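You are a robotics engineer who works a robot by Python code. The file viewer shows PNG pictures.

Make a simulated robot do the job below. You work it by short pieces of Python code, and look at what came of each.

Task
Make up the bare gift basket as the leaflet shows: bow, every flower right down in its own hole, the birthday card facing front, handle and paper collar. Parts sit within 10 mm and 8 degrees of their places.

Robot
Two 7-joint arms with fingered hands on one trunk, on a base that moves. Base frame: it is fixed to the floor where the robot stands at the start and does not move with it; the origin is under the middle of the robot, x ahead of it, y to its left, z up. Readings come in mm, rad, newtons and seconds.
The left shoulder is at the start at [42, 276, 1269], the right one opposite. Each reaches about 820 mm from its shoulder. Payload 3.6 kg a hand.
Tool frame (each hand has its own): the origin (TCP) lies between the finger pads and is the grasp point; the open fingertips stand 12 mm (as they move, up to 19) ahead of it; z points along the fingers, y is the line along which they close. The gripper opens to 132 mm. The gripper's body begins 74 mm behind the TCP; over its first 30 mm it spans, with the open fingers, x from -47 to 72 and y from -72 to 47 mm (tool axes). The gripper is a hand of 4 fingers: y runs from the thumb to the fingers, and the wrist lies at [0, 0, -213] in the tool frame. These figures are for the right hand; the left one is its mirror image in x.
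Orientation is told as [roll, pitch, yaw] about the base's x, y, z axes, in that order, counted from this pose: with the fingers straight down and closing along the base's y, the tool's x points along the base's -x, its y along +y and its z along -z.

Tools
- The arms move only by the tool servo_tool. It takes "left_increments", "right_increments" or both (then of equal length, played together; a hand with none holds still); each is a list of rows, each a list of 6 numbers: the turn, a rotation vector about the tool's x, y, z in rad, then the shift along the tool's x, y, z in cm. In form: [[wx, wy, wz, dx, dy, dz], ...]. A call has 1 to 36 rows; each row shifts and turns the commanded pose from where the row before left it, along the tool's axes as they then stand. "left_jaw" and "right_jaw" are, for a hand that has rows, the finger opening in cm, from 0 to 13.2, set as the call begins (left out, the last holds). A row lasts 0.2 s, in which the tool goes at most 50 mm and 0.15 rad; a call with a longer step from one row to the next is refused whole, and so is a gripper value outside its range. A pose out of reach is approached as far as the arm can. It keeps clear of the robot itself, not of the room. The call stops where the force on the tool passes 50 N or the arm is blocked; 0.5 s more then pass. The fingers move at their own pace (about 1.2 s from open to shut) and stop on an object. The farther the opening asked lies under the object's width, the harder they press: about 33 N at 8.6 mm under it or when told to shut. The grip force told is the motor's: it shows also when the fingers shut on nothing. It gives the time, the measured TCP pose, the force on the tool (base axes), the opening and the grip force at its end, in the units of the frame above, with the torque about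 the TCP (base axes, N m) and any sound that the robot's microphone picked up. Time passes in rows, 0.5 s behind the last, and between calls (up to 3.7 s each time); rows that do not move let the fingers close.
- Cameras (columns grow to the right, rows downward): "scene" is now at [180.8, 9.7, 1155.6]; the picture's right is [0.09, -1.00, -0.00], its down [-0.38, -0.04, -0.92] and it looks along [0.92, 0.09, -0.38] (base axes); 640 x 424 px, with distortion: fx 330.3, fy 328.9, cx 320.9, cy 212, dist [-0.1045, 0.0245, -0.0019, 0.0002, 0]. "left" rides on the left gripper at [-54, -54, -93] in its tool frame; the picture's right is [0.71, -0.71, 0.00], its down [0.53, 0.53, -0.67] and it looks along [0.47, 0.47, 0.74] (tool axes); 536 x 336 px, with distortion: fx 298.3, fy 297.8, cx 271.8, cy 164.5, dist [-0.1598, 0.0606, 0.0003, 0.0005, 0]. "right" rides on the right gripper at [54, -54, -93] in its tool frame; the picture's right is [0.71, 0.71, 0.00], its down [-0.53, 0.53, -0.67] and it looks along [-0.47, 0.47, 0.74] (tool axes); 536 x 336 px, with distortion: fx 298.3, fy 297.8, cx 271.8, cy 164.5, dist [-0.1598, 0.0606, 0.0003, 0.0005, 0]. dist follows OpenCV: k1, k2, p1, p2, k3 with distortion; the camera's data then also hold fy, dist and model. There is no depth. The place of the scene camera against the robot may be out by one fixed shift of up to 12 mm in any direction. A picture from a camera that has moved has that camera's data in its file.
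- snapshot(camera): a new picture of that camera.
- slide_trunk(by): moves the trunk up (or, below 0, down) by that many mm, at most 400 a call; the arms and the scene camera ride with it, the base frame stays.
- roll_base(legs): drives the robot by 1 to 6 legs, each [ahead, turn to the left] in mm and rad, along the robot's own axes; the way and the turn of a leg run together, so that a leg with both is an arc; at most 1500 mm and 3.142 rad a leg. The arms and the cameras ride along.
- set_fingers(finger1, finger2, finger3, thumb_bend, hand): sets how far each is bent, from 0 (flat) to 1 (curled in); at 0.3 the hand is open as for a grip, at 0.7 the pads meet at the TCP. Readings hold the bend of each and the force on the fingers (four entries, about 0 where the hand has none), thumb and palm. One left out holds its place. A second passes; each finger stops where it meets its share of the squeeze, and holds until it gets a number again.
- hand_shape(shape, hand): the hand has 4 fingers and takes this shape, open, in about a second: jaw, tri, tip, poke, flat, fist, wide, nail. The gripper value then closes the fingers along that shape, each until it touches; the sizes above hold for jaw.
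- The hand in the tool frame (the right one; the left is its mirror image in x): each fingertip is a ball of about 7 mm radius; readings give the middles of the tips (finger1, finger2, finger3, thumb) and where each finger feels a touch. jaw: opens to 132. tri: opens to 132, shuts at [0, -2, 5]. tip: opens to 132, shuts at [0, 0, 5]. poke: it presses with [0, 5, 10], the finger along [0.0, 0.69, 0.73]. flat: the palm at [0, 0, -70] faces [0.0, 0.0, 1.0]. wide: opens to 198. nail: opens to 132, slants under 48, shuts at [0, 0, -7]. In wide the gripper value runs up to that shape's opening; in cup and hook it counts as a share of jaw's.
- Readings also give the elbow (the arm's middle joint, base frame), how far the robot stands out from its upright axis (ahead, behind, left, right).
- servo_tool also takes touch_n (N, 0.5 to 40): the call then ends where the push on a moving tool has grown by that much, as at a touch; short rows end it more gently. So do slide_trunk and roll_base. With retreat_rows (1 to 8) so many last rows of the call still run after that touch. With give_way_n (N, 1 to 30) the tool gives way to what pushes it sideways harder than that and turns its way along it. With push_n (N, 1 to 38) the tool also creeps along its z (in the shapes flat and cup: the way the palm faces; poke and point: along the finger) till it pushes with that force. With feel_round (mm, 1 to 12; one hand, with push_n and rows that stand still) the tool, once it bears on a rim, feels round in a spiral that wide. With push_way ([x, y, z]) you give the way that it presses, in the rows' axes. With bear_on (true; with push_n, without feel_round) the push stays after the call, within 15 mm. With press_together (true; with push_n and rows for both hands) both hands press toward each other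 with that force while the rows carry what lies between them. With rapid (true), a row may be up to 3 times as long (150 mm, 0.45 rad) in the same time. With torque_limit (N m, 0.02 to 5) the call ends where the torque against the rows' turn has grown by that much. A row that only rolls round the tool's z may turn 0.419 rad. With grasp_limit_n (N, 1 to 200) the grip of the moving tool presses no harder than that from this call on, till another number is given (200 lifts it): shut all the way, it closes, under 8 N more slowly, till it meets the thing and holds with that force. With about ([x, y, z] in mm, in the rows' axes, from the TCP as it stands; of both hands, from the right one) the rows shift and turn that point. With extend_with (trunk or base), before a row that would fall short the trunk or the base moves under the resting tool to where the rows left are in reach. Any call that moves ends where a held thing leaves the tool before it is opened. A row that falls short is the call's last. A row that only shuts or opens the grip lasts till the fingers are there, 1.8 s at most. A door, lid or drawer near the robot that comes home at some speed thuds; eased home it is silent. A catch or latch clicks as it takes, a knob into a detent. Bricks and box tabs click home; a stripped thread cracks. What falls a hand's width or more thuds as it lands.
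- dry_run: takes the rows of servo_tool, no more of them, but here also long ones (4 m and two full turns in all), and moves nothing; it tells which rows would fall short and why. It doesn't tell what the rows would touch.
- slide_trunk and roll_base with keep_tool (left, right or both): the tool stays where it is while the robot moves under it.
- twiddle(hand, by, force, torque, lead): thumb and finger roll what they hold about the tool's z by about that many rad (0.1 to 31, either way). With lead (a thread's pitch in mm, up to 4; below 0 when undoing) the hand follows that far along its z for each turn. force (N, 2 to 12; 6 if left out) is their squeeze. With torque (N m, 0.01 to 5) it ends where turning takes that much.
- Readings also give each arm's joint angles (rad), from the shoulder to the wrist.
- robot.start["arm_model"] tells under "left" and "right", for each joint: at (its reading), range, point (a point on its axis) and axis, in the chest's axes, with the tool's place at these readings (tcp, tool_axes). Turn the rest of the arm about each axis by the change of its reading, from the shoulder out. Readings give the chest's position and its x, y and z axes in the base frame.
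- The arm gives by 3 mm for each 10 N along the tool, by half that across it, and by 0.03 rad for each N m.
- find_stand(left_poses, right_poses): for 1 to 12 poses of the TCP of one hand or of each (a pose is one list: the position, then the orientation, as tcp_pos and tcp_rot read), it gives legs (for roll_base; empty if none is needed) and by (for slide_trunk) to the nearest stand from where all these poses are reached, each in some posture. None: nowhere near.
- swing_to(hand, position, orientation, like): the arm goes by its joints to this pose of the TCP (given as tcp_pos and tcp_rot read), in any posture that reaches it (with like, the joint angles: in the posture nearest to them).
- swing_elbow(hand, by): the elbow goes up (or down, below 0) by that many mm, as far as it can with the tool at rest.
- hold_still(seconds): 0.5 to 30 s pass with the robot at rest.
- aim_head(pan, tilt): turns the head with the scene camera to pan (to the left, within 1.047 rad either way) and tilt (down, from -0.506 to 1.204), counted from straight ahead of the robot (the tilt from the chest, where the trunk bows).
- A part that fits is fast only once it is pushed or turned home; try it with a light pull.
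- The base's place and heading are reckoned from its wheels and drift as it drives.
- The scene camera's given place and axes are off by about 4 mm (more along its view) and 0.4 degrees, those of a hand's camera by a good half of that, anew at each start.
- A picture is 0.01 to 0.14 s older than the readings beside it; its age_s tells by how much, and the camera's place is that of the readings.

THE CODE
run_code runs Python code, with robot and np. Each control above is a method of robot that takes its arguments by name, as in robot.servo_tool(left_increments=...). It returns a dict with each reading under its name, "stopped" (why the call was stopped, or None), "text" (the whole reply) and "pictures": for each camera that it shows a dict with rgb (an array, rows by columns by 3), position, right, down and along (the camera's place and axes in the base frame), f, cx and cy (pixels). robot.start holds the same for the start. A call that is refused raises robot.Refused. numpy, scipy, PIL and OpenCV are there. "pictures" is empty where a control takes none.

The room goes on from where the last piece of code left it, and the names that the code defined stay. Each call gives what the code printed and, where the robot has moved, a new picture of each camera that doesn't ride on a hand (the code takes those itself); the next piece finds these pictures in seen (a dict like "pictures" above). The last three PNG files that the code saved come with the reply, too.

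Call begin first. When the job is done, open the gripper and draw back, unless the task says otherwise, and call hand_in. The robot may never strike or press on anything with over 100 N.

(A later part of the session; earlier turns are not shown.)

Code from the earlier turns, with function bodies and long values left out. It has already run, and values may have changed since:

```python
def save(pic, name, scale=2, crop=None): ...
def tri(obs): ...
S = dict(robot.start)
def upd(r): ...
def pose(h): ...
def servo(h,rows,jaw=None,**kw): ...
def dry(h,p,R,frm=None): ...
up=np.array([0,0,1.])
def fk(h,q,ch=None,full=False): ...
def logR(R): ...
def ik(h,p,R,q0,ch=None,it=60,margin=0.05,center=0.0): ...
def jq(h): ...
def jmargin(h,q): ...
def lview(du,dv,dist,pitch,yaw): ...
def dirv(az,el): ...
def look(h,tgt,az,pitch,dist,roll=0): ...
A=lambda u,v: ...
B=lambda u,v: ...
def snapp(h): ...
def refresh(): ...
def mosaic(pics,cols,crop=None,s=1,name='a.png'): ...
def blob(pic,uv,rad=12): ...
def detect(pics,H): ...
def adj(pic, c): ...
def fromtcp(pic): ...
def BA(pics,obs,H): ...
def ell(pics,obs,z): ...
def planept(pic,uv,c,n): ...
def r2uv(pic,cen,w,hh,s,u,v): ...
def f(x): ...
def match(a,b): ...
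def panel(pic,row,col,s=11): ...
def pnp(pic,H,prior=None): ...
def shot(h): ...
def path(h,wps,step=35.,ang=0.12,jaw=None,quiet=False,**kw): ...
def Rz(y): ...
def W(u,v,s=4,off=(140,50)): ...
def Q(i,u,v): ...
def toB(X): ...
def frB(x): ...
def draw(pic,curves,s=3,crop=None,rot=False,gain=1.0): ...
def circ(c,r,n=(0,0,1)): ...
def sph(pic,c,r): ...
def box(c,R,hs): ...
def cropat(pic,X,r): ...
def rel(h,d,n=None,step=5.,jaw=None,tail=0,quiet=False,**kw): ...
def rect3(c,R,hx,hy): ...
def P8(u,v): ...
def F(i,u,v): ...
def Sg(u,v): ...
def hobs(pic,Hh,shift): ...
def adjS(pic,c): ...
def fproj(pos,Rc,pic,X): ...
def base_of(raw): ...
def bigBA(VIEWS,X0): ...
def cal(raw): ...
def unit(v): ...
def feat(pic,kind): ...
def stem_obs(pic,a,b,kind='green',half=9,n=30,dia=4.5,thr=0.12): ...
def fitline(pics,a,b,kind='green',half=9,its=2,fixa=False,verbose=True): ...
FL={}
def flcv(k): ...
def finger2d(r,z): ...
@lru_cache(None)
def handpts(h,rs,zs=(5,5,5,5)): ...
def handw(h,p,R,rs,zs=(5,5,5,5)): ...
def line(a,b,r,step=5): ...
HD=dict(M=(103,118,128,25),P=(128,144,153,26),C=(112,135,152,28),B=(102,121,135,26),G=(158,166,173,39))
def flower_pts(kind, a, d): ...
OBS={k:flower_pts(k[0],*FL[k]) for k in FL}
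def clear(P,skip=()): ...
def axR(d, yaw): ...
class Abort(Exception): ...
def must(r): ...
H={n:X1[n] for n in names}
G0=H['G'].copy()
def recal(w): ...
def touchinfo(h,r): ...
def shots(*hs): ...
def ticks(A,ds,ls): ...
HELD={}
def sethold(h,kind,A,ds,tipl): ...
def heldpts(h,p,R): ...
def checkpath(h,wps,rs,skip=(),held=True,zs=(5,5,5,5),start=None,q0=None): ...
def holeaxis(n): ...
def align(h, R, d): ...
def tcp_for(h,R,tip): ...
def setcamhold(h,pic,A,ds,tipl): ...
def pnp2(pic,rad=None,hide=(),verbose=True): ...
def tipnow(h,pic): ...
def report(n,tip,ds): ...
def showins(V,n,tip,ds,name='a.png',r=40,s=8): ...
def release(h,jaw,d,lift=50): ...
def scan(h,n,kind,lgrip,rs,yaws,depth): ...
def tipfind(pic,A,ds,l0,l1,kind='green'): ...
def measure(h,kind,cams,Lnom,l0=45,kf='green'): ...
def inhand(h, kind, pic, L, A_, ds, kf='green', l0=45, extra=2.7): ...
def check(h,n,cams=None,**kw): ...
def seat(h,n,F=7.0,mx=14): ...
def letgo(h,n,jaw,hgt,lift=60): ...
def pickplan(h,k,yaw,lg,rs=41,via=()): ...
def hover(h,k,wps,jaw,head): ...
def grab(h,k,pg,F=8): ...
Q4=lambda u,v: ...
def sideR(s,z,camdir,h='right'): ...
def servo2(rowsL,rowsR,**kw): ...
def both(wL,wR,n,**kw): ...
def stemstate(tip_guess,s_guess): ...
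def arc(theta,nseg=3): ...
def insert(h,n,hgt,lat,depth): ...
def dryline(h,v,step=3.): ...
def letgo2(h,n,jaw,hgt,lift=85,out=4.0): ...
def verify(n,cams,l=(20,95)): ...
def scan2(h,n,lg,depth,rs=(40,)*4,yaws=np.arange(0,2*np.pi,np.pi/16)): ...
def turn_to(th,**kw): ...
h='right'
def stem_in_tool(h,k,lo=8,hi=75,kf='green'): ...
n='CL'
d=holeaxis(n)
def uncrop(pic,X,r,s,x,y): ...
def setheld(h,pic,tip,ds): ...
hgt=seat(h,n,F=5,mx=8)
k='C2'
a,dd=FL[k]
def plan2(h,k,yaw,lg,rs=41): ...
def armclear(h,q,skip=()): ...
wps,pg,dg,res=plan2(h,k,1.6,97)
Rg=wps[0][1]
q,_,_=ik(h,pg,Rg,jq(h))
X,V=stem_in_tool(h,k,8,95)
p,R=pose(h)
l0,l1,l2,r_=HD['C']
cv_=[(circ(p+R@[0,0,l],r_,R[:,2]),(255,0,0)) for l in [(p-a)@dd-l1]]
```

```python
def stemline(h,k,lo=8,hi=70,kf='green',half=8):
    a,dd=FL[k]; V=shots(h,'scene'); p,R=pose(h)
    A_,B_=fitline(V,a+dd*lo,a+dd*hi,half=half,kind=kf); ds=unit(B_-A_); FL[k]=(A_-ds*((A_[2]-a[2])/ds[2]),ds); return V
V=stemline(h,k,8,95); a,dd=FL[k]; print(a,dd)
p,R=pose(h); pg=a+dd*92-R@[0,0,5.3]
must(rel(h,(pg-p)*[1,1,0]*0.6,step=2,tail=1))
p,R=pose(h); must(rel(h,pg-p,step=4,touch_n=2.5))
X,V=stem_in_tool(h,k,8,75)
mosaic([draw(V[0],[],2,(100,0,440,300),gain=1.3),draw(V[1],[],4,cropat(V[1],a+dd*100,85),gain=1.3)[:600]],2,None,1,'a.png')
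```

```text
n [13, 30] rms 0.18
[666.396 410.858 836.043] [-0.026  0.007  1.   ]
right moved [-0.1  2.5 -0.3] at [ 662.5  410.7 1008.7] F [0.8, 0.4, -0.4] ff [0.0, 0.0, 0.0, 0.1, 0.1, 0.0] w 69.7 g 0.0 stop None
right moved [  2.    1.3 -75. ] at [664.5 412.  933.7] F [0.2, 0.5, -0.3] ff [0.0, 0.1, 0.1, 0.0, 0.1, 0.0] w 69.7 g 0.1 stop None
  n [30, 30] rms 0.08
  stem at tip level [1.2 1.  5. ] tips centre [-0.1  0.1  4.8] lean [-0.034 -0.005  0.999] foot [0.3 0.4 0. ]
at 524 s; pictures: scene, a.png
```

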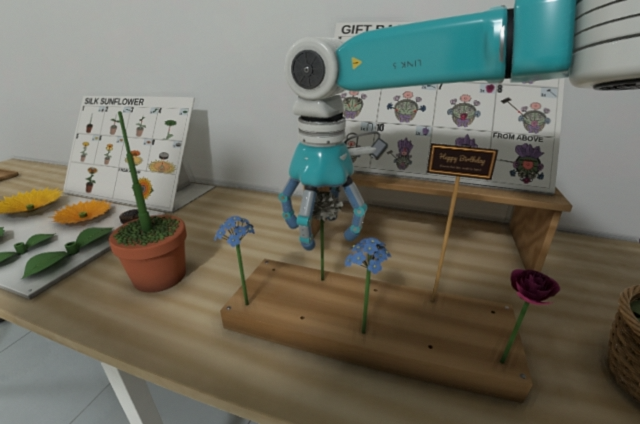

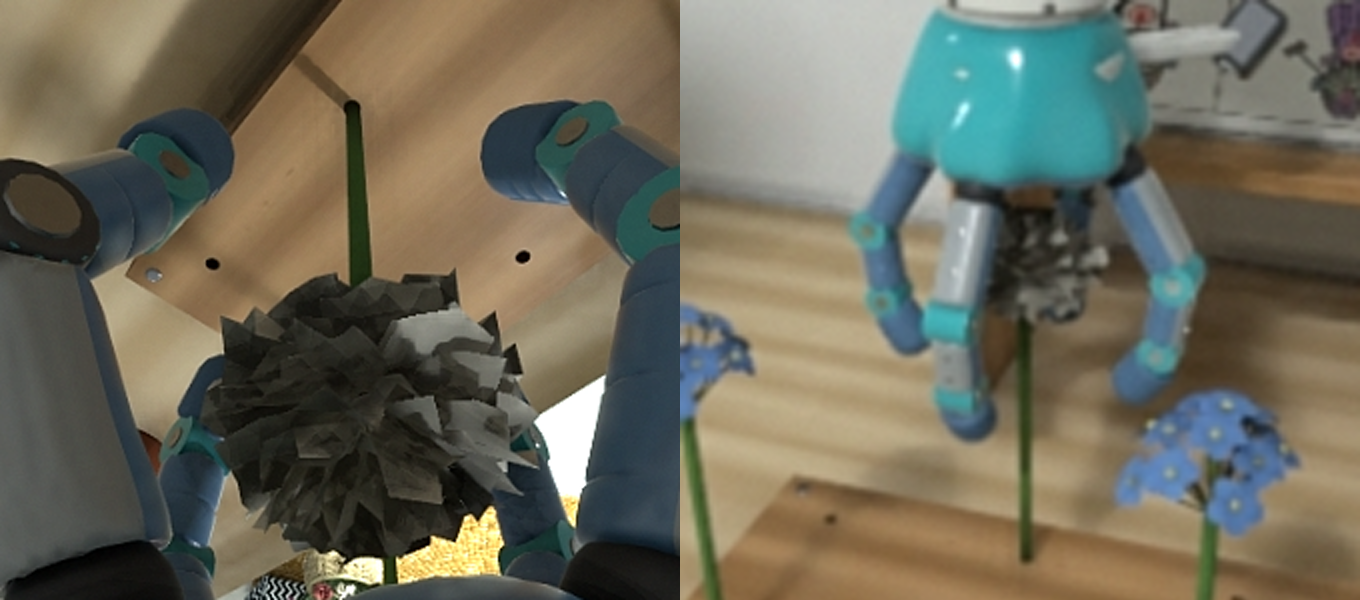

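```python
def closelift(h,k,F=12,l0=30):
    a,dd=FL[k]
    r=servo(h,[[0]*6]*10,0.0,grasp_limit_n=F); ff=np.array(S[h+'_finger forces']); print(S[h+'_fingertips'],ff,touchinfo(h,r),S[h+'_wrist_force'])
    if min(ff[[0,1,2,4]])<5 or np.abs(np.mean(S[h+'_fingertips'],0)[:2]).max()>1.2: raise Abort('grip not central')
    p,R=pose(h); HELD[h]={'grip':np.mean(S[h+'_fingertips'],0)}; L=(p-a)@dd+29.8; dg=unit(dd+0.5*up); print('L',L)
    must(rel(h,dg*15,step=3)); must(rel(h,dg*65,step=7,tail=2)); del OBS[k]
    V,A_,ds=measure(h,k[0],(h,'scene'),L,l0=l0); inhand(h,k[0],V[0],L,A_,ds,l0=l0,extra=4.5); print(S[h+'_fingertips'],S[h+'_finger forces']); return L
Lnom=closelift(h,k)
```

```text
[[8.3, 0.2, 5.6], [0.6, 6.4, 5.1], [-3.9, 0.2, 4.7], [0.0, -4.6, 4.6]] [13.3 11.8 11.5  0.  12.5  0.1] ['right_touch: [[4.9, 1.1, 5.8], [0.7, 3.5, 5.0], [-1.0, 0.4, 5.0], [0.9, -1.1, 4.9]]'] [1.1, 0.4, -1.1]
Traceback (most recent call last):
  File "code122", line 8, in <module>
    Lnom=closelift(h,k)
  File "code122", line 4, in closelift
    if min(ff[[0,1,2,4]])<5 or np.abs(np.mean(S[h+'_fingertips'],0)[:2]).max()>1.2: raise Abort('grip not central')
                                                                                    ^^^^^^^^^^^^^^^^^^^^^^^^^^^^^^^
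Abort: grip not central
at 528 s; pictures: scene
```

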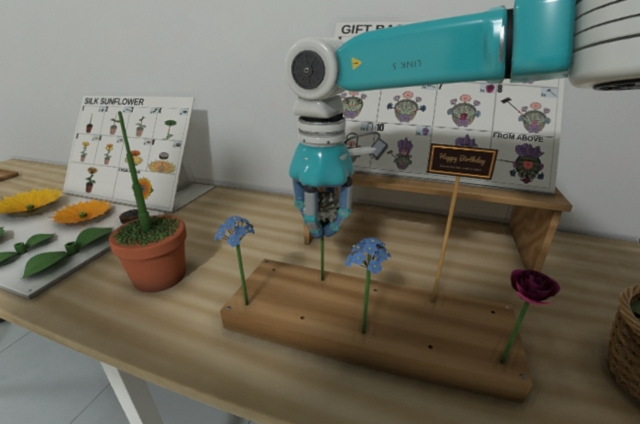

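```python
servo(h,[[0]*6]*5,1.8); p,R=pose(h)
rel(h,R@np.array([1.7,0.8,0]),step=1.5,tail=1)
Lnom=closelift(h,k)
```

```text
right moved [ 0.4 -3.5  0.7] at [665.1 408.6 934. ] F [0.1, -0.2, -0.4] ff [0.1, 0.0, 0.0, 0.0, 0.0, 0.0] w 18.4 g 0.1 stop None
[[5.9, -0.2, 5.3], [-0.8, 7.6, 4.6], [-6.2, -0.5, 4.3], [-0.3, -6.2, 5.0]] [11.6 10.3 11.1  0.  11.7  0. ] ['right_touch: [[3.2, -0.1, 5.1], [0.7, 3.5, 5.0], [-1.9, 1.0, 4.4], [0.1, -0.8, 5.4]]'] [0.6, 0.4, -0.2]
L 127.33319047449325
right moved [-1.6  1.1 14.3] at [663.8 409.9 947.9] F [-0.6, 0.5, 0.6] ff [11.8, 10.4, 11.1, 0.1, 11.2, 0.0] w 0.0 g 11.9 stop None
right moved [-0.1  0.8 64.2] at [ 663.7  410.7 1012.1] F [-0.4, 0.0, 0.1] ff [11.6, 10.5, 11.4, 0.1, 10.9, 0.0] w 0.0 g 12.4 stop None
  n [30, 30] rms 0.16
  line in tool [-0.6  2.8 30. ] [ -0.8   5.6 115.3] at grip [-0.6  2.   5. ]
  tip z [135.8, 124.6] nominal 127.3
  in hand: tip [  0.3   5.  127.3] ax [-0.002  0.032  0.999] plane off 1.3 n 30
[[5.9, -0.2, 5.3], [-0.1, 7.2, 3.5], [-6.2, -0.5, 4.3], [-0.4, -6.1, 5.0]] [11.6, 10.0, 11.5, 0.0, 10.7, 0.0]
at 538 s; pictures: scene, a.png
```

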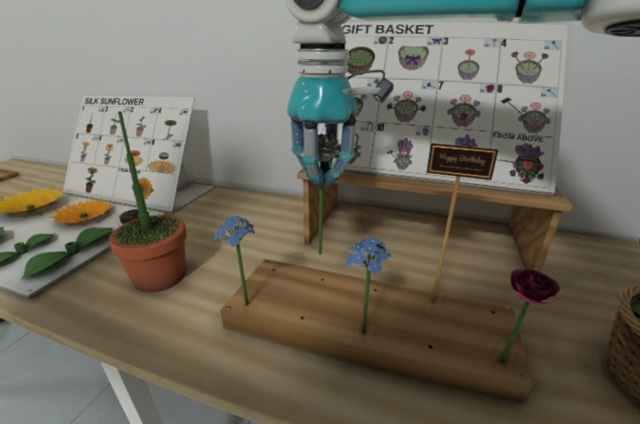

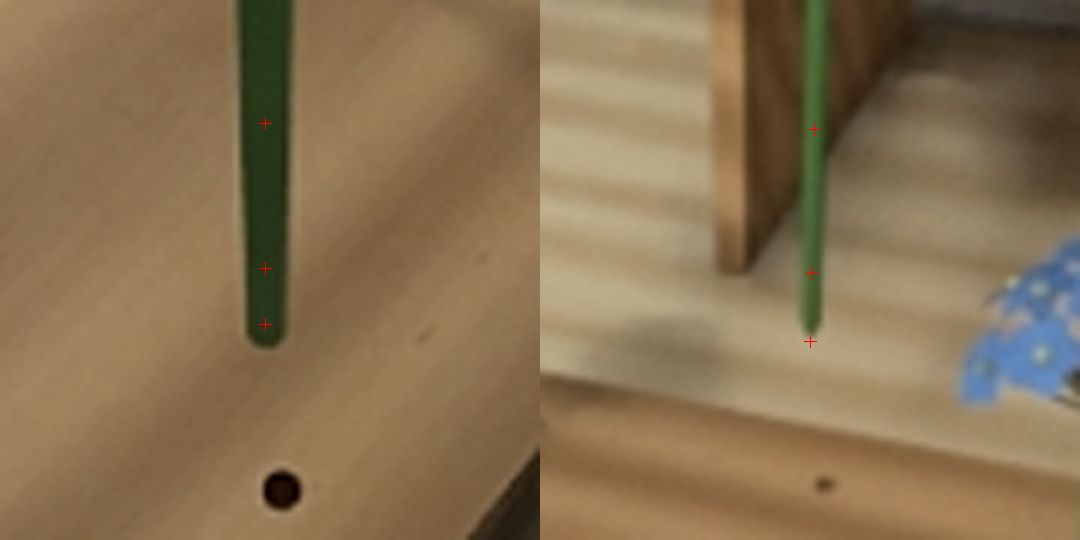

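```python
p,R=pose(h); must(path(h,[(p+[0,0,125],R),(np.array([575,330,1140.]),Rz(1.45))],step=25))
turn_to(0.14)
n='CR'; d=holeaxis(n)
def scan3(h,n,L,depth,rs=(40,)*4,yaws=np.arange(0,np.pi/2,np.pi/32),ts=(0,10,20,30,40,60)):
    d=holeaxis(n); o=unit(-up+d*d[2])
    for yaw in yaws:
        R=axR(d,yaw); l0=L-depth
        c=min([clear(handw(h,H[n]+d*(l0+t)+o*3,R,rs)) for t in ts]); c0=min([clear(handw(h,H[n]+d*(l0+t),R,(7,)*4)) for t in ts]); cd=R@np.array([54 if h=='right' else -54,-54,0])
        print(round(yaw,2),'open',c,'shut',c0,'cam',np.degrees(np.arctan2(cd[1],cd[0])).round())
scan3(h,n,126,38.5,(38,)*4)
```

```text
right at [ 576.7  328.5 1141.5] err [ 1.7 -1.5  1.5] angerr 0.21 F [0.2, 0.3, -0.1] w 0.0 stop None q [ 1.51  0.91 -1.1   1.75 -1.42  1.73  2.05]
base [123.4, 176.0, 0.148] None R [596.1, 64.6, 1142.5] L [433.9, 568.3, 1288.2]
0.0 open (-13.1, 'pCL') shut (2.2, 'pCL') cam -134.0
0.1 open (-14.5, 'pCL') shut (1.0, 'pCL') cam -128.0
0.2 open (-15.4, 'pCL') shut (0.4, 'pCL') cam -122.0
0.29 open (-14.8, 'pCL') shut (0.7, 'pCL') cam -116.0
0.39 open (-12.3, 'pCL') shut (1.7, 'pCL') cam -110.0
0.49 open (-8.6, 'pCL') shut (2.9, 'pCL') cam -104.0
0.59 open (-3.8, 'pCL') shut (4.9, 'pCL') cam -99.0
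0.69 open (0.8, 'pCL') shut (7.4, 'pCL') cam -93.0
0.79 open (-2.4, 'pPR') shut (10.3, 'pCL') cam -88.0
0.88 open (-5.4, 'pPR') shut (11.4, 'pPR') cam -82.0
0.98 open (-6.8, 'pPR') shut (10.9, 'pPR') cam -77.0
1.08 open (-6.6, 'pPR') shut (11.3, 'pPR') cam -72.0
1.18 open (-5.4, 'pPR') shut (11.6, 'pCL') cam -67.0
1.28 open (-2.2, 'pPR') shut (8.6, 'pCL') cam -62.0
1.37 open (-5.7, 'pCL') shut (5.9, 'pCL') cam -56.0
1.47 open (-9.8, 'pCL') shut (3.7, 'pCL') cam -51.0
at 543 s; pictures: scene
```

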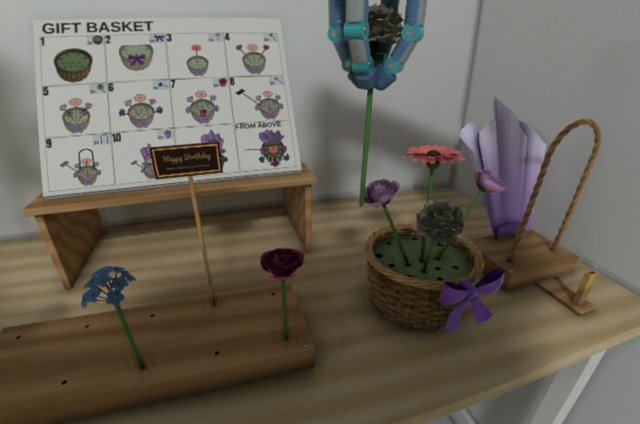

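```python
yaw=0.72; Rn=align(h,axR(d,yaw),d); pre=tcp_for(h,Rn,H[n]+d*20); fin=tcp_for(h,Rn,H[n]-d*38.5)
p,R=pose(h)
wps=[(p+[-20,-20,35],R),(np.array([545,-130,1160.]),Rn),(pre+d*70,Rn),(pre,Rn)]
res=checkpath(h,wps+[(fin,Rn)],(7,)*4)
r=dry(h,[w[0] for w in wps]+[fin],[w[1] for w in wps]+[Rn])
if min(x[0] for x in res)>3 and 'every row' in r['text']:
    must(path(h,wps[:3],step=25)); must(path(h,wps[3:],step=10))
    V,hgt,lat=check(h,n)
```

```text
[ 576.   45. 1178.] (59.6, 'pPL') ikerr 0.0 jm 0.22 q [ 1.54  0.99 -1.05  1.82 -1.34  1.78  2.08] wrist [ 576.   45. 1390.]
   [ 545. -130. 1160.] (32.6, 'pCL') ikerr 0.0 jm 0.17 q [ 1.11  1.89 -0.88  2.34 -1.4   1.14  1.84] wrist [ 466. -170. 1354.]
   [ 573. -124. 1077.] (37.7, 'pCL') ikerr 0.0 jm 0.17 q [ 0.97  1.73 -1.    2.3  -1.69  1.02  1.93] wrist [ 494. -164. 1270.]
   [ 598. -109. 1013.] (26.2, 'pCL') ikerr 0.0 jm 0.23 q [ 0.9   1.55 -1.07  2.2  -1.9   0.98  2.  ] wrist [ 518. -149. 1207.]
   [618. -96. 960.] (7.7, 'pCL') ikerr 0.0 jm 0.34 q [ 0.85  1.4  -1.13  2.08 -2.04  0.95  2.02] wrist [ 539. -136. 1153.]
every row is in reach
right fingertips at the last pose, as now bent (base frame): [[617.0, -98.0, 952.0], [616.0, -89.0, 954.0], [625.0, -91.0, 957.0], [625.0, -99.0, 955.0]]
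right at [ 573.8 -123.6 1074.6] err [ 0.9  0.1 -2.3] angerr 0.31 F [-1.0, 0.3, 0.2] w 0.0 stop None q [ 1.    1.74 -1.04  2.3  -1.69  1.    1.93]
right at [ 596.6 -108.1 1014.3] err [-1.   0.5  1.1] angerr 0.15 F [-0.1, -0.6, 0.9] w 0.0 stop None q [ 0.92  1.56 -1.09  2.21 -1.9   0.97  2.  ]
  pnp right ['M', 'BL', 'CR', 'K'] rms px 0.12 shift [ 0.2 -1.9  0.4]
  pnp scene ['BR', 'CR'] rms px 0.05 shift [-0.5 -1.   0.1]
tip above hole 22.4 lateral [ 1.1 -1.4  0.1] angle err 0.1
   scene sees stem off by [0.9 0.7 0.5] first/last 1.7 1.0 30
at 549 s; pictures: scene, a.png
```

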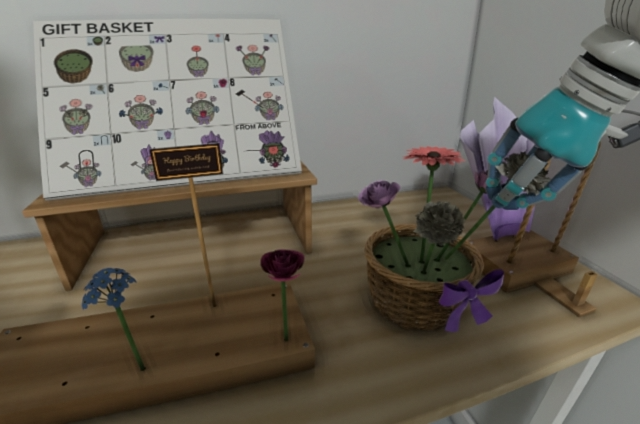

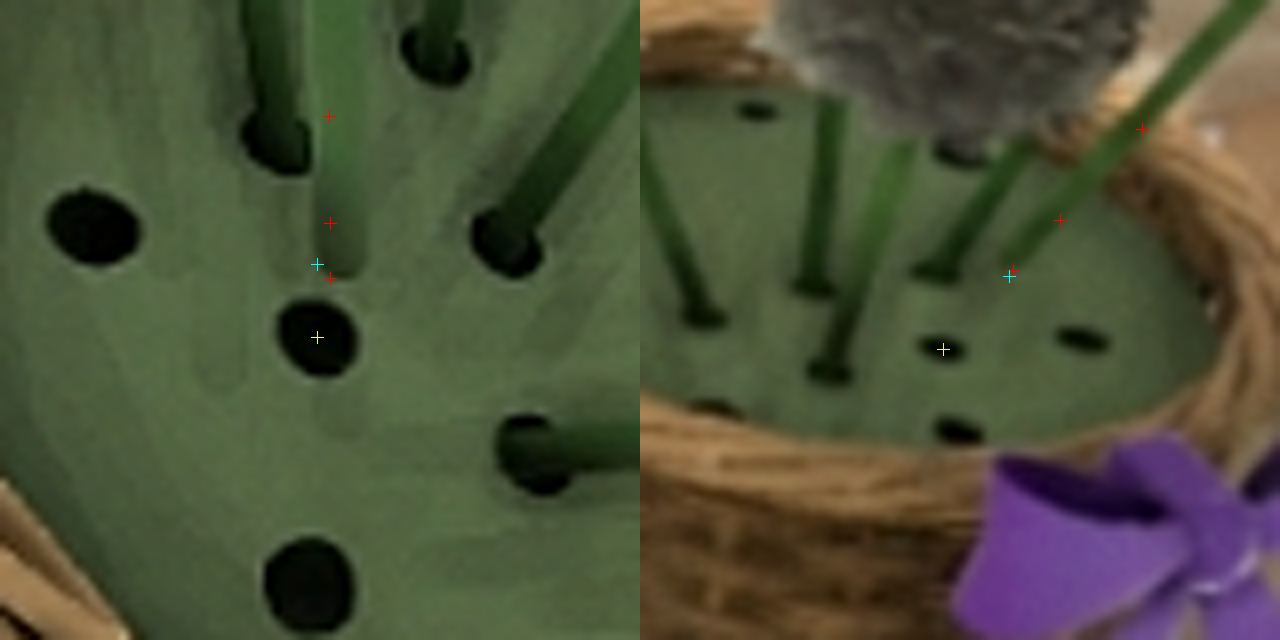

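```python
def retip(h,n,V,a_,b_,to=7):
    d=holeaxis(n); c0=H[n]+d*8
    T,e=tri([(V[0],*uncrop(V[0],c0,40,8,*a_)),(V[1],*uncrop(V[1],c0,40,8,b_[0]-640,b_[1]))]); p,R=pose(h); print(T,e,'tool',R.T@(T-p))
    g=p+R@HELD[h]['grip']; ds=unit(T-g); setheld(h,V[0],T,ds); hgt,lat=report(n,T,ds)
    Rn=align(h,R,d); tgt=p+(H[n]+d*to-T)+(R-Rn)@HELD[h]['tip']
    must(path(h,[(tgt,Rn)],step=4)); return check(h,n)
V,hgt,lat=retip(h,n,V,(341,264),(1011,265))
```

```text
[642.217 -82.228 900.449] [0.3, 0.3] tool [ -0.521   2.412 125.655]
  in hand: tip [ -1.    5.1 126.4] ax [-0.002  0.019  1.   ]
tip above hole 23.3 lateral [ 1.9 -0.6  0.6] angle err 0.8
right at [ 600.2 -106.6  998.8] err [-1.3 -1.3 -0.5] angerr 0.55 F [0.3, 0.3, 0.2] w 0.0 stop None q [ 0.9   1.52 -1.1   2.18 -1.93  0.96  2.  ]
  pnp right ['M', 'BL', 'CR', 'OR'] rms px 0.71 shift [ 1.4 -0.7 -0.3]
  pnp scene ['BR', 'CR'] rms px 0.08 shift [-0.6 -0.7  0.2]
tip above hole 6.3 lateral [-0.6 -0.2 -0.3] angle err 0.5
   scene sees stem off by [-0.1 -0.  -0. ] first/last 0.3 -0.5 30
at 551 s; pictures: scene, a.png
```

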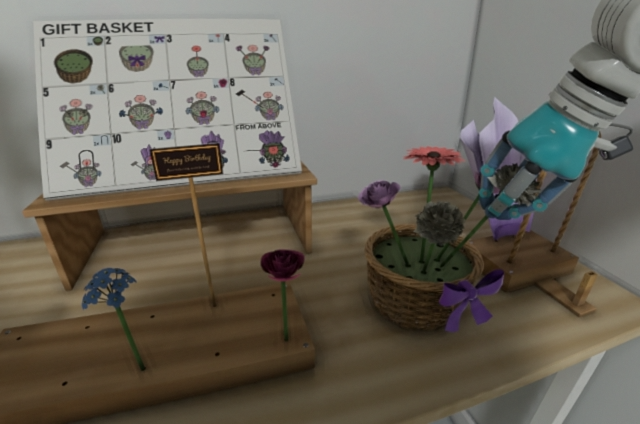

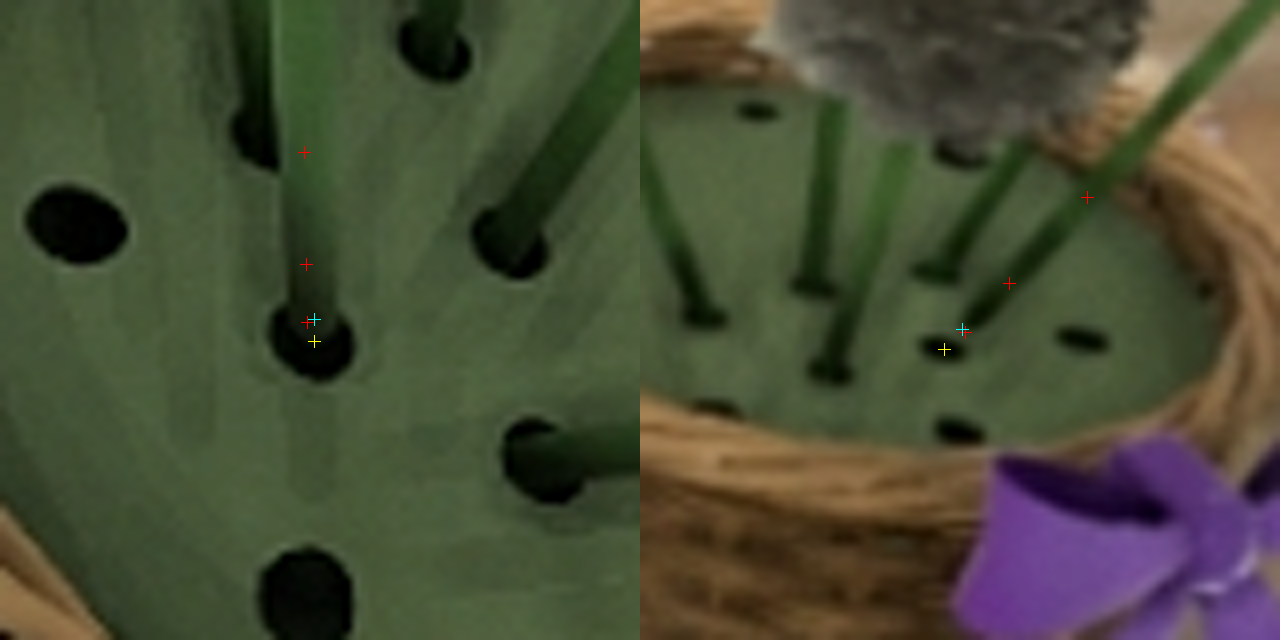

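```python
assert dryline(h,-d*(hgt+48))
hgt,lat=insert(h,n,hgt,lat,38.5)
if hgt<-33: hgt=seat(h,n,F=5,mx=8)
```

```text
every row is in reach
right moved [ 16.   10.2 -40.3] at [618.6 -95.1 959.8] F [-0.5, -0.2, 0.1] ff [12.2, 10.1, 12.1, 0.1, 11.1, 0.0] w 0.1 g 12.1 stop stopped in row 20 (right hand): the force on the tool changed by as much as was asked; the commanded pose now lies on the row's line, as far along as the tool got
  pnp right ['M', 'BR', 'OR'] rms px 0.16 shift [ 0.3 -1.7 -0.4]
  pnp scene ['BR'] rms px 0.03 shift [-0.6 -0.9  0.2]
tip above hole -38.0 lateral [1.  1.2 0.7] angle err 0.2
   scene sees stem off by [-0.6 -0.5 -0.3] first/last -0.7 -1.1 17
right pos [618.9 -95.  960. ] rot [-0.099 -0.414  0.733] F [-0.6, -0.5, 0.9] w 0.1 g 12.2 stopped: None
right moved [-0.7 -0.5 -0.7] at [618.2 -95.5 959.3] F [-1.5, 0.0, 2.2] ff [12.3, 10.4, 12.2, 0.0, 11.3, 0.0] w 0.1 g 12.2 stop stopped in row 5 (right hand): the force on the tool changed by as much as was asked; the commanded pose now lies on the row's line, as far along as the tool got
  pnp right ['M', 'BR', 'OR'] rms px 0.13 shift [ 0.4 -1.5  0.3]
  pnp scene ['BR'] rms px 0.03 shift [-0.6 -1.   0.2]
tip above hole -38.5 lateral [0.4 0.8 0.3] angle err 0.2
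   scene sees stem off by [-0.2 -0.2 -0.1] first/last -0.2 -0.6 21
at 559 s; pictures: scene, b.png
```

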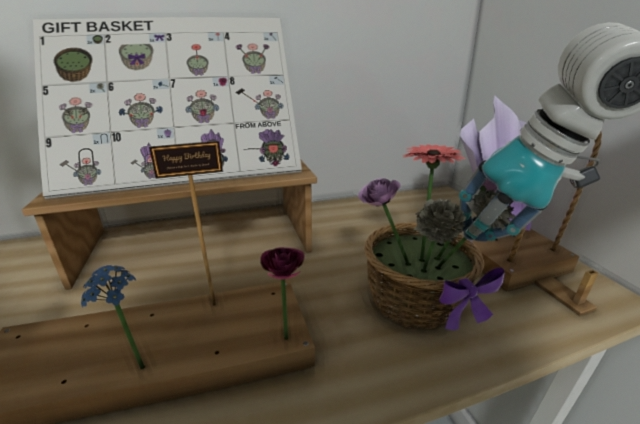

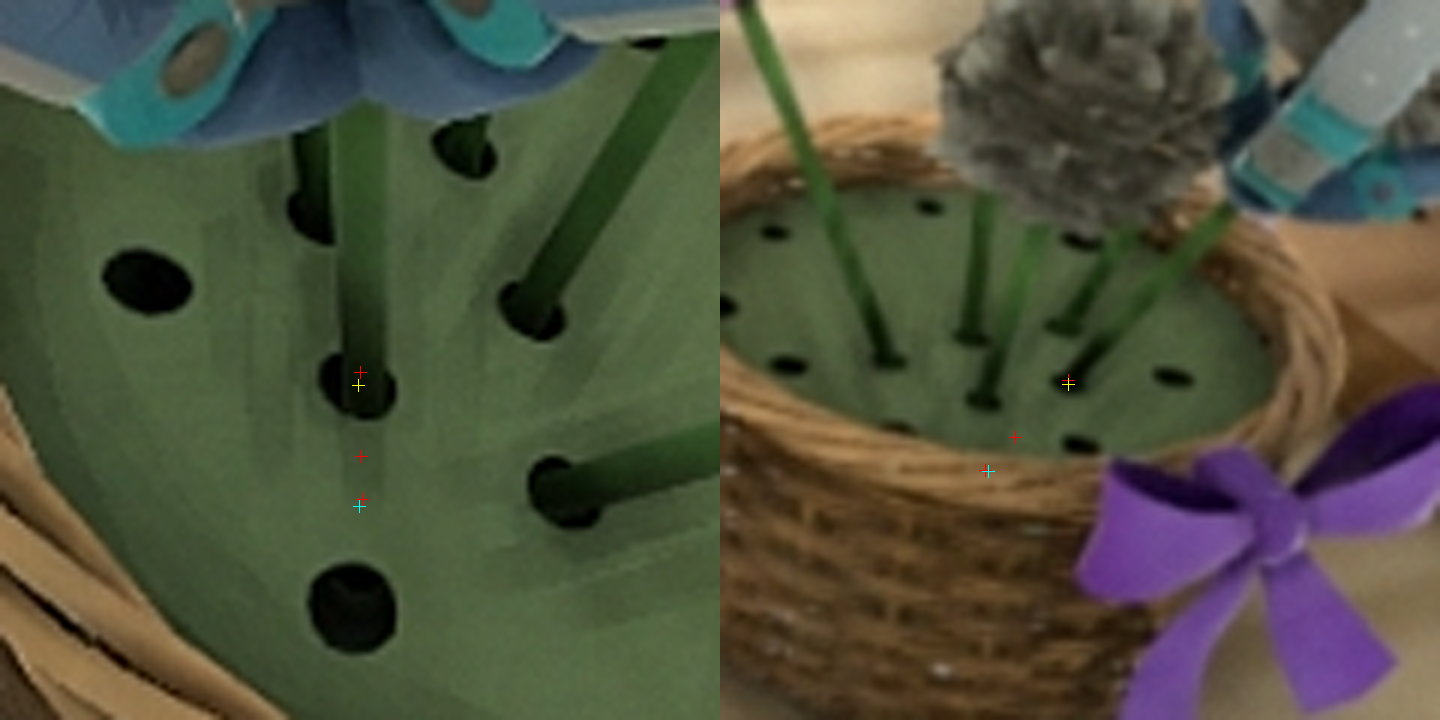

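```python
letgo2(h,n,6.4,-38.5)
must(rel(h,d*30,step=10))
V=shots(h,'scene')
mosaic([draw(V[0],[],2,None,gain=1.4,rot=True),draw(V[1],[],4,cropat(V[1],G0+[0,0,70],84),gain=1.3)[:,:]][0:1],1,None,1,'a.png'); save(draw(V[1],[],2,cropat(V[1],G0+[0,0,60],110),gain=1.3),'b.png')
```

```text
open 64.3 [0.0, 0.0, 0.0, 0.1, 0.1, 0.0] None
right moved [-32.  -19.1  76. ] at [ 582.4 -116.8 1032.8] F [-1.6, -0.7, 0.1] ff [0.0, 0.0, 0.0, 0.0, 0.0, 0.1] w 64.3 g 0.0 stop None
right moved [-10.5  -8.2  28.4] at [ 571.9 -125.  1061.2] F [-0.2, -0.4, -0.7] ff [0.0, 0.1, 0.0, 0.0, 0.0, 0.0] w 64.3 g 0.1 stop None
at 570 s; pictures: scene, a.png, b.png
```

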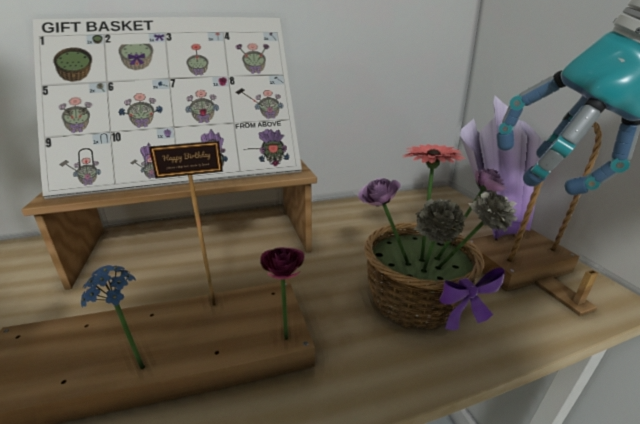

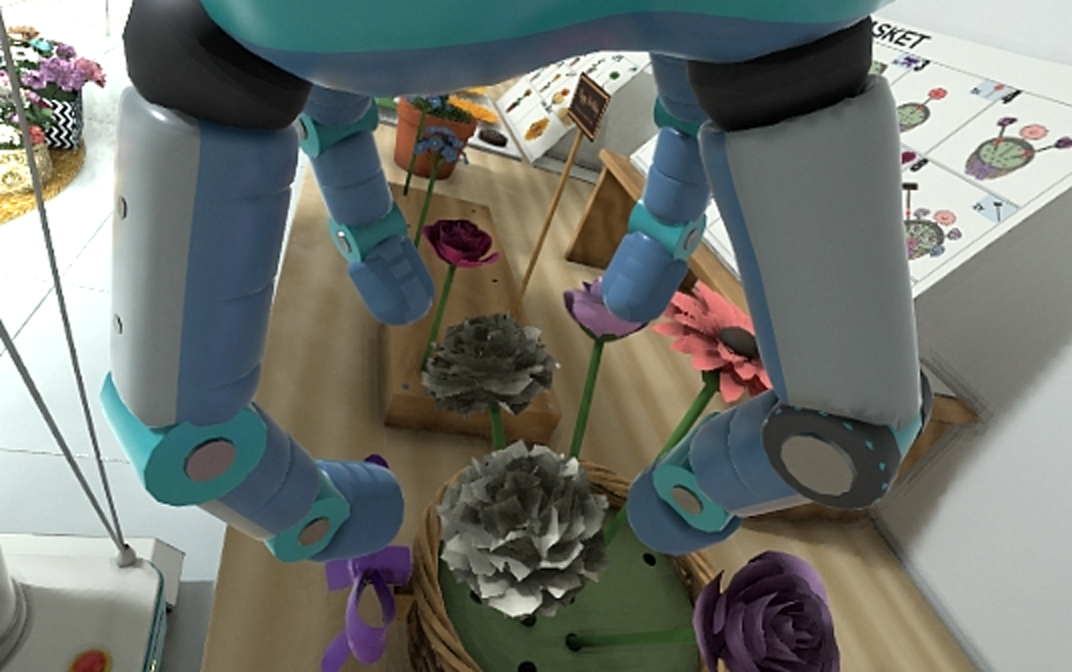

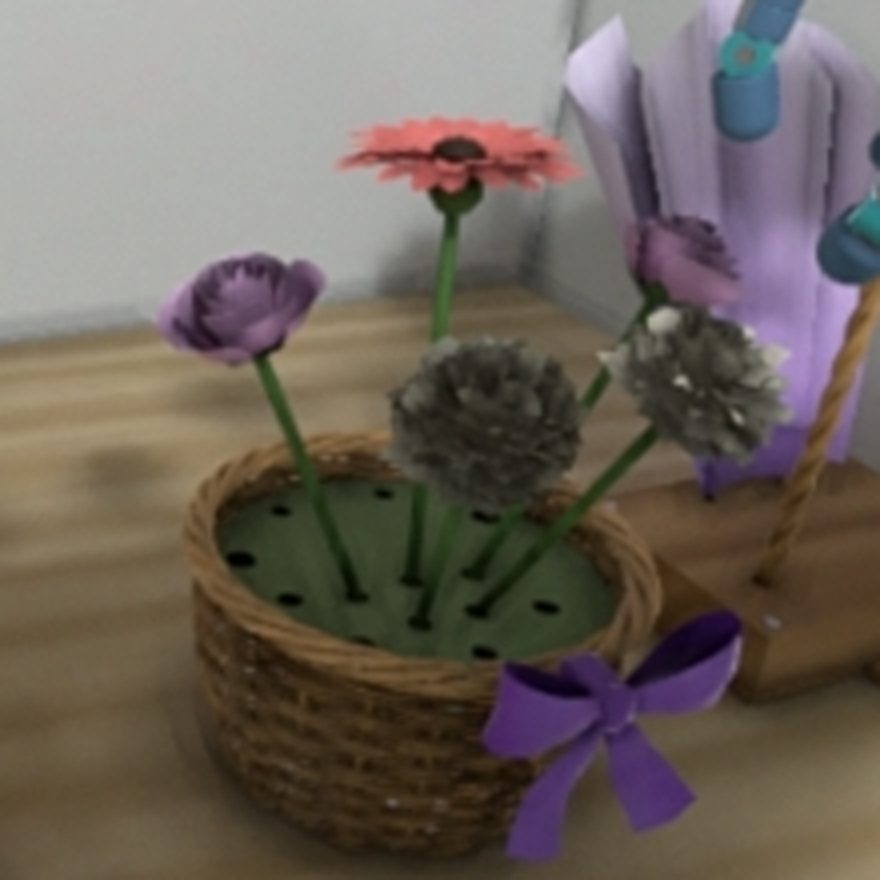

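```python
for n_ in ('BL','BR'):
    print(n_); scan3(h,n_,113,45,(38,)*4,yaws=np.arange(0,np.pi/2,np.pi/16))
p,R=pose(h); wps=[(np.array([555,-110,1130.]),R),(np.array([555,40,1130.]),Rz(1.2))]
checkpath(h,wps,(39,)*4); must(path(h,wps,step=25))
turn_to(0.55)
k='B1'; a,dd=FL[k]
for yaw in (0.9,1.3,1.7):
    print(yaw); plan2(h,k,yaw,84,39)
```

```text
BL
0.0 open (-18.1, 'pCL') shut (-9.1, 'pCL') cam -135.0
0.2 open (-18.7, 'pCL') shut (-9.3, 'pCL') cam -127.0
0.39 open (-18.3, 'pCL') shut (-6.4, 'pCL') cam -117.0
0.59 open (-7.7, 'pCL') shut (-1.3, 'pCL') cam -108.0
0.79 open (2.9, 'pCL') shut (4.9, 'pCL') cam -97.0
0.98 open (-0.6, 'pPL') shut (5.2, 'pCL') cam -86.0
1.18 open (-8.3, 'pPL') shut (-1.1, 'pCL') cam -73.0
1.37 open (-14.5, 'pCL') shut (-6.1, 'pCL') cam -59.0
BR
0.0 open (-19.6, 'pCR') shut (-9.2, 'pCR') cam -138.0
0.2 open (-18.9, 'pCR') shut (-9.0, 'pCR') cam -124.0
0.39 open (-13.7, 'pCR') shut (-5.6, 'pCR') cam -110.0
0.59 open (-6.8, 'pPR') shut (-0.7, 'pCR') cam -96.0
0.79 open (0.9, 'pPR') shut (5.8, 'pCR') cam -83.0
0.98 open (2.7, 'pCR') shut (5.0, 'pCR') cam -72.0
1.18 open (-8.0, 'pCR') shut (-1.5, 'pCR') cam -61.0
1.37 open (-18.2, 'pCR') shut (-6.2, 'pCR') cam -51.0
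   [ 555. -110. 1130.] (56.4, 'pG') ikerr 0.0 jm 0.16 q [ 1.11  1.78 -0.94  2.35 -1.52  1.12  1.93] wrist [ 477. -152. 1324.]
   [ 555.   40. 1130.] (90.7, 'pG') ikerr 0.0 jm 0.18 q [ 1.45  1.02 -1.08  1.97 -1.4   1.7   1.78] wrist [ 555.   40. 1343.]
right at [ 556.8   42.5 1126.9] err [ 1.8  2.5 -3.1] angerr 0.56 F [0.5, -0.1, 0.1] w 64.3 stop None q [ 1.47  1.02 -1.1   1.96 -1.39  1.69  1.78]
base [134.5, 156.3, 0.551] None R [579.2, 205.9, 1128.7] L [259.1, 643.3, 1287.0]
0.9
   [ 579.  318. 1106.] (56.2, 'K') ikerr 0.0 jm 0.33 q [ 1.57  0.68 -1.22  1.6  -1.49  1.64  2.47] wrist [ 574.  317. 1319.]
   [582. 318. 994.] (34.5, 'K') ikerr 0.0 jm 0.38 q [ 1.4   0.62 -1.33  1.6  -1.66  1.48  2.47] wrist [ 576.  317. 1207.]
   [584. 318. 920.] (35.2, 'K') ikerr 0.0 jm 0.54 q [ 1.3   0.56 -1.4   1.51 -1.77  1.37  2.44] wrist [ 578.  318. 1133.]
1.3
   [ 579.  318. 1106.] (53.1, 'K') ikerr 0.0 jm 0.32 q [ 1.56  0.68 -1.2   1.6  -1.5   1.65  2.07] wrist [ 574.  317. 1319.]
   [582. 318. 994.] (33.1, 'K') ikerr 0.0 jm 0.37 q [ 1.39  0.62 -1.31  1.6  -1.67  1.49  2.07] wrist [ 576.  317. 1207.]
   [584. 318. 920.] (26.3, 'K') ikerr 0.0 jm 0.54 q [ 1.29  0.56 -1.39  1.51 -1.78  1.38  2.04] wrist [ 579.  318. 1133.]
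1.7
   [ 579.  318. 1106.] (54.0, 'K') ikerr 0.0 jm 0.32 q [ 1.55  0.67 -1.19  1.6  -1.51  1.66  1.67] wrist [ 574.  317. 1319.]
   [582. 318. 994.] (14.7, 'K') ikerr 0.0 jm 0.36 q [ 1.38  0.62 -1.3   1.6  -1.68  1.5   1.67] wrist [ 576.  317. 1207.]
   [584. 318. 920.] (-2.1, 'K') ikerr 0.0 jm 0.53 q [ 1.28  0.56 -1.37  1.51 -1.79  1.39  1.64] wrist [ 579.  318. 1133.]
at 574 s; pictures: scene
```

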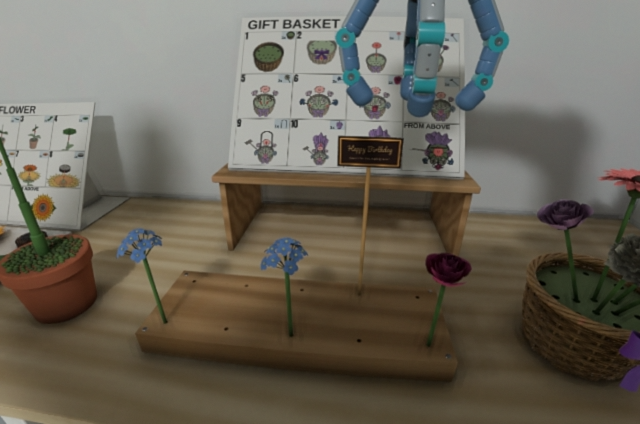

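```python
def approach(h,k,yaw,lg,jaw,head):
    a,dd=FL[k]; wps,pg,dg,res=plan2(h,k,yaw,lg,jaw*5+7); Rg=wps[0][1]
    q,_,_=ik(h,pg,Rg,jq(h)); ac=armclear(h,q); print(ac)
    assert min(x[0] for x in res)>8 and ac[0][0]>10
    upd(robot.aim_head(pan=head[0],tilt=head[1]))
    must(path(h,wps[:1],jaw=jaw,step=25)); must(path(h,wps[1:],step=15))
    V=stemline(h,k,8,HD[k[0]][0]-14); a,dd=FL[k]; print(a,dd)
    p,R=pose(h); l0,l1,l2,r_=HD[k[0]]; cv_=[(circ(a+dd*l1,r_,dd),(255,0,0))]
    mosaic([draw(V[0],cv_,2,(100,0,440,300),gain=1.3),draw(V[1],cv_,4,cropat(V[1],a+dd*l2,85),gain=1.3)[:600]],2,None,1,'a.png')
    pg=a+dd*(lg-5.3)-R@[0,0,5.3]
    e=(a+dd*l1-p); e=e-R[:,2]*(e@R[:,2]); print('head off axis',e.round(1)); assert np.linalg.norm(e)<8
    if np.linalg.norm(e)>1.5: must(rel(h,e,step=2,tail=1))
    p,R=pose(h); must(rel(h,pg-p,step=4,touch_n=2.5))
    X,V=stem_in_tool(h,k,8,lg-20)
    mosaic([draw(V[0],[],2,(100,0,440,300),gain=1.3),draw(V[1],[],4,cropat(V[1],a+dd*100,85),gain=1.3)[:600]],2,None,1,'b.png'); return X
X=approach(h,k,1.0,85,6.8,(-0.25,0.55))
```

```text
[ 579.  318. 1106.] (53.5, 'K') ikerr 0.0 jm 0.32 q [ 1.57  0.68 -1.21  1.6  -1.49  1.64  2.37] wrist [ 574.  317. 1319.]
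   [582. 318. 994.] (31.6, 'K') ikerr 0.0 jm 0.38 q [ 1.4   0.62 -1.32  1.6  -1.66  1.48  2.37] wrist [ 576.  317. 1207.]
   [584. 318. 921.] (32.2, 'K') ikerr 0.0 jm 0.54 q [ 1.3   0.56 -1.4   1.51 -1.77  1.37  2.34] wrist [ 578.  318. 1134.]
((55.6, 'K'), array([ 603.,   34., 1188.]))
right at [ 577.7  319.2 1107.9] err [-1.7  1.6  1.7] angerr 0.33 F [-0.1, 0.9, 0.6] w 67.4 stop None q [ 1.57  0.68 -1.21  1.61 -1.49  1.66  2.38]
right at [581.4 316.4 992.1] err [-0.1 -1.4 -2.1] angerr 0.21 F [0.5, -0.4, 0.6] w 67.4 stop None q [ 1.4   0.63 -1.32  1.6  -1.66  1.48  2.37]
  n [22, 30] rms 0.2
[584.466 320.155 836.257] [-0.045 -0.005  0.999]
head off axis [-2.7  3.1 -0. ]
right moved [-1.7  2.4  0.9] at [579.3 318.7 993.1] F [0.5, 1.1, 0.1] ff [0.1, 0.1, 0.1, 0.1, 0.0, 0.1] w 67.4 g 0.0 stop None
right moved [  1.5   1.  -72.1] at [580.8 319.7 921. ] F [0.3, 0.2, 1.2] ff [0.0, 0.0, 0.1, 0.0, 0.0, 0.0] w 67.4 g 0.0 stop None
  n [30, 30] rms 0.04
  stem at tip level [-1.1 -0.8  5. ] tips centre [ 0.4 -0.1  5.7] lean [-0.036 -0.002  0.999] foot [0.5 0.1 0. ]
at 584 s; pictures: scene, a.png, b.png
```

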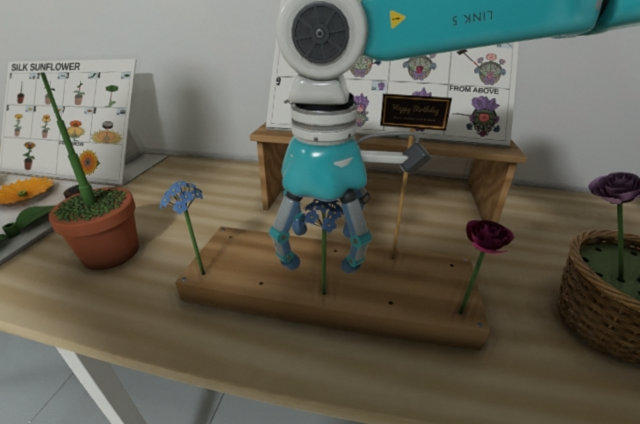

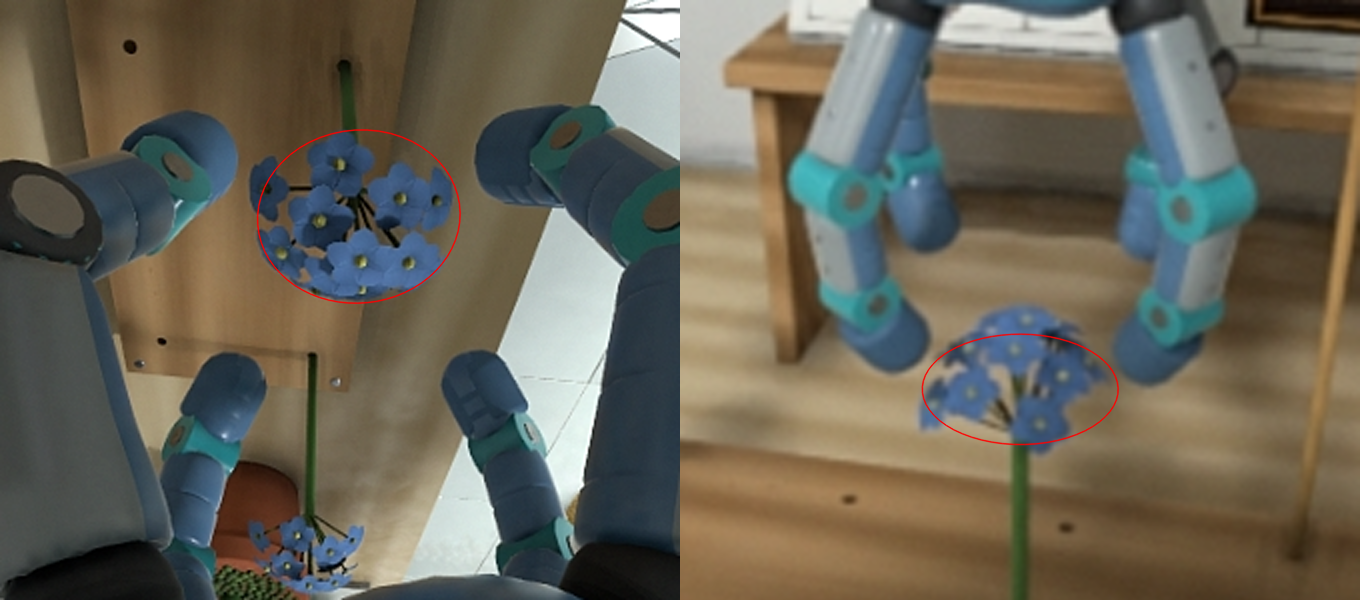

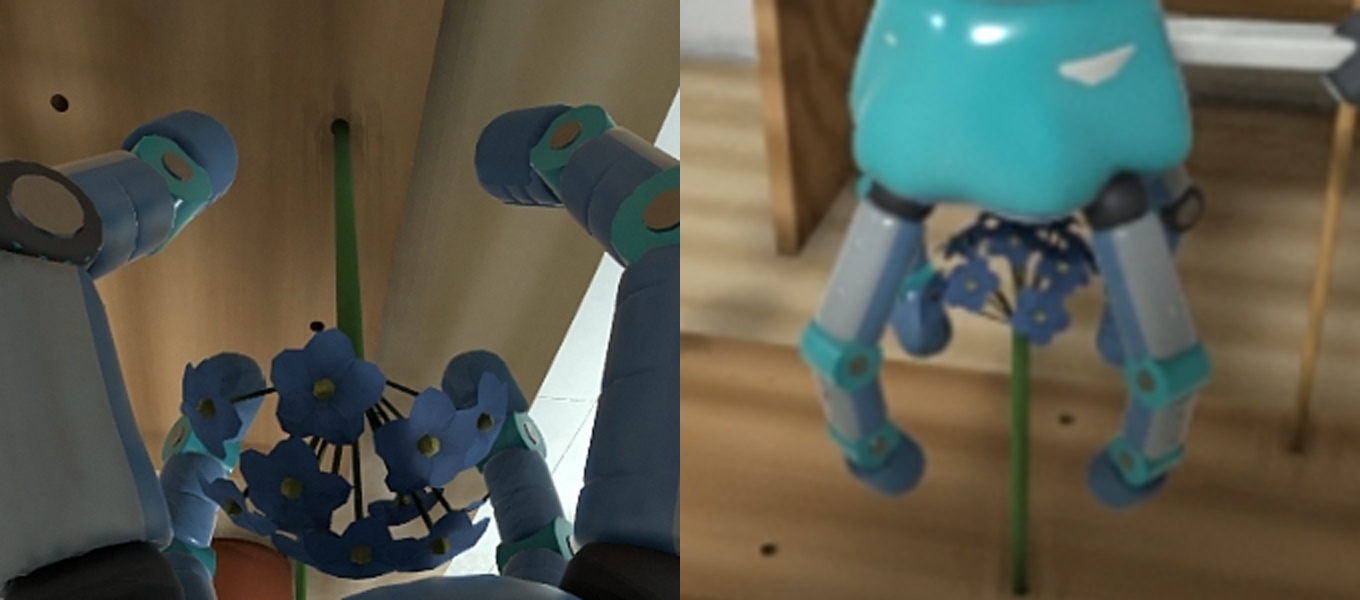

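```python
p,R=pose(h); rel(h,R@np.array([X[0],X[1],0])*0.9,step=1.5,tail=1)
Lnom=closelift(h,k)
```

```text
right moved [1.8 0.1 0. ] at [582.5 319.7 921. ] F [0.3, 0.2, 0.2] ff [0.0, 0.0, 0.0, 0.0, 0.0, 0.0] w 67.4 g 0.1 stop None
[[6.9, 0.8, 6.0], [-0.3, 6.2, 4.8], [-5.8, -0.6, 4.2], [-0.2, -7.4, 5.8]] [8.8 7.6 7.2 0.1 8.2 0. ] ['right_touch: [[3.3, 0.0, 6.7], [-0.1, 0.9, 5.0], [-2.1, -0.1, 4.8], [-0.1, -3.4, 4.6]]'] [-0.1, -0.7, 0.1]
L 114.6605376564829
right moved [-0.8  2.1 15.4] at [581.4 321.9 936.5] F [0.3, 0.5, -0.6] ff [8.5, 8.5, 6.8, 0.0, 8.8, 0.1] w 0.7 g 8.3 stop None
right moved [-1.7 -2.  64. ] at [ 579.7  319.9 1000.5] F [-0.4, 0.2, 0.0] ff [9.3, 8.2, 6.9, 0.0, 9.1, 0.0] w 1.0 g 8.6 stop None
  n [30, 30] rms 0.1
  line in tool [-0.8 -0.3 30. ] [ -1.9  -1.5 102.7] at grip [-0.4  0.2  5. ]
  tip z [121.7, 114.4] nominal 114.7
  in hand: tip [ -1.6  -1.8 114.6] ax [-0.017 -0.015  1.   ] plane off -0.1 n 30
[[5.7, -0.5, 5.3], [0.2, 6.7, 5.6], [-6.6, -0.5, 5.2], [0.6, -6.9, 5.2]] [9.3, 8.3, 6.8, 0.0, 9.0, 0.1]
at 594 s; pictures: scene, a.png
```

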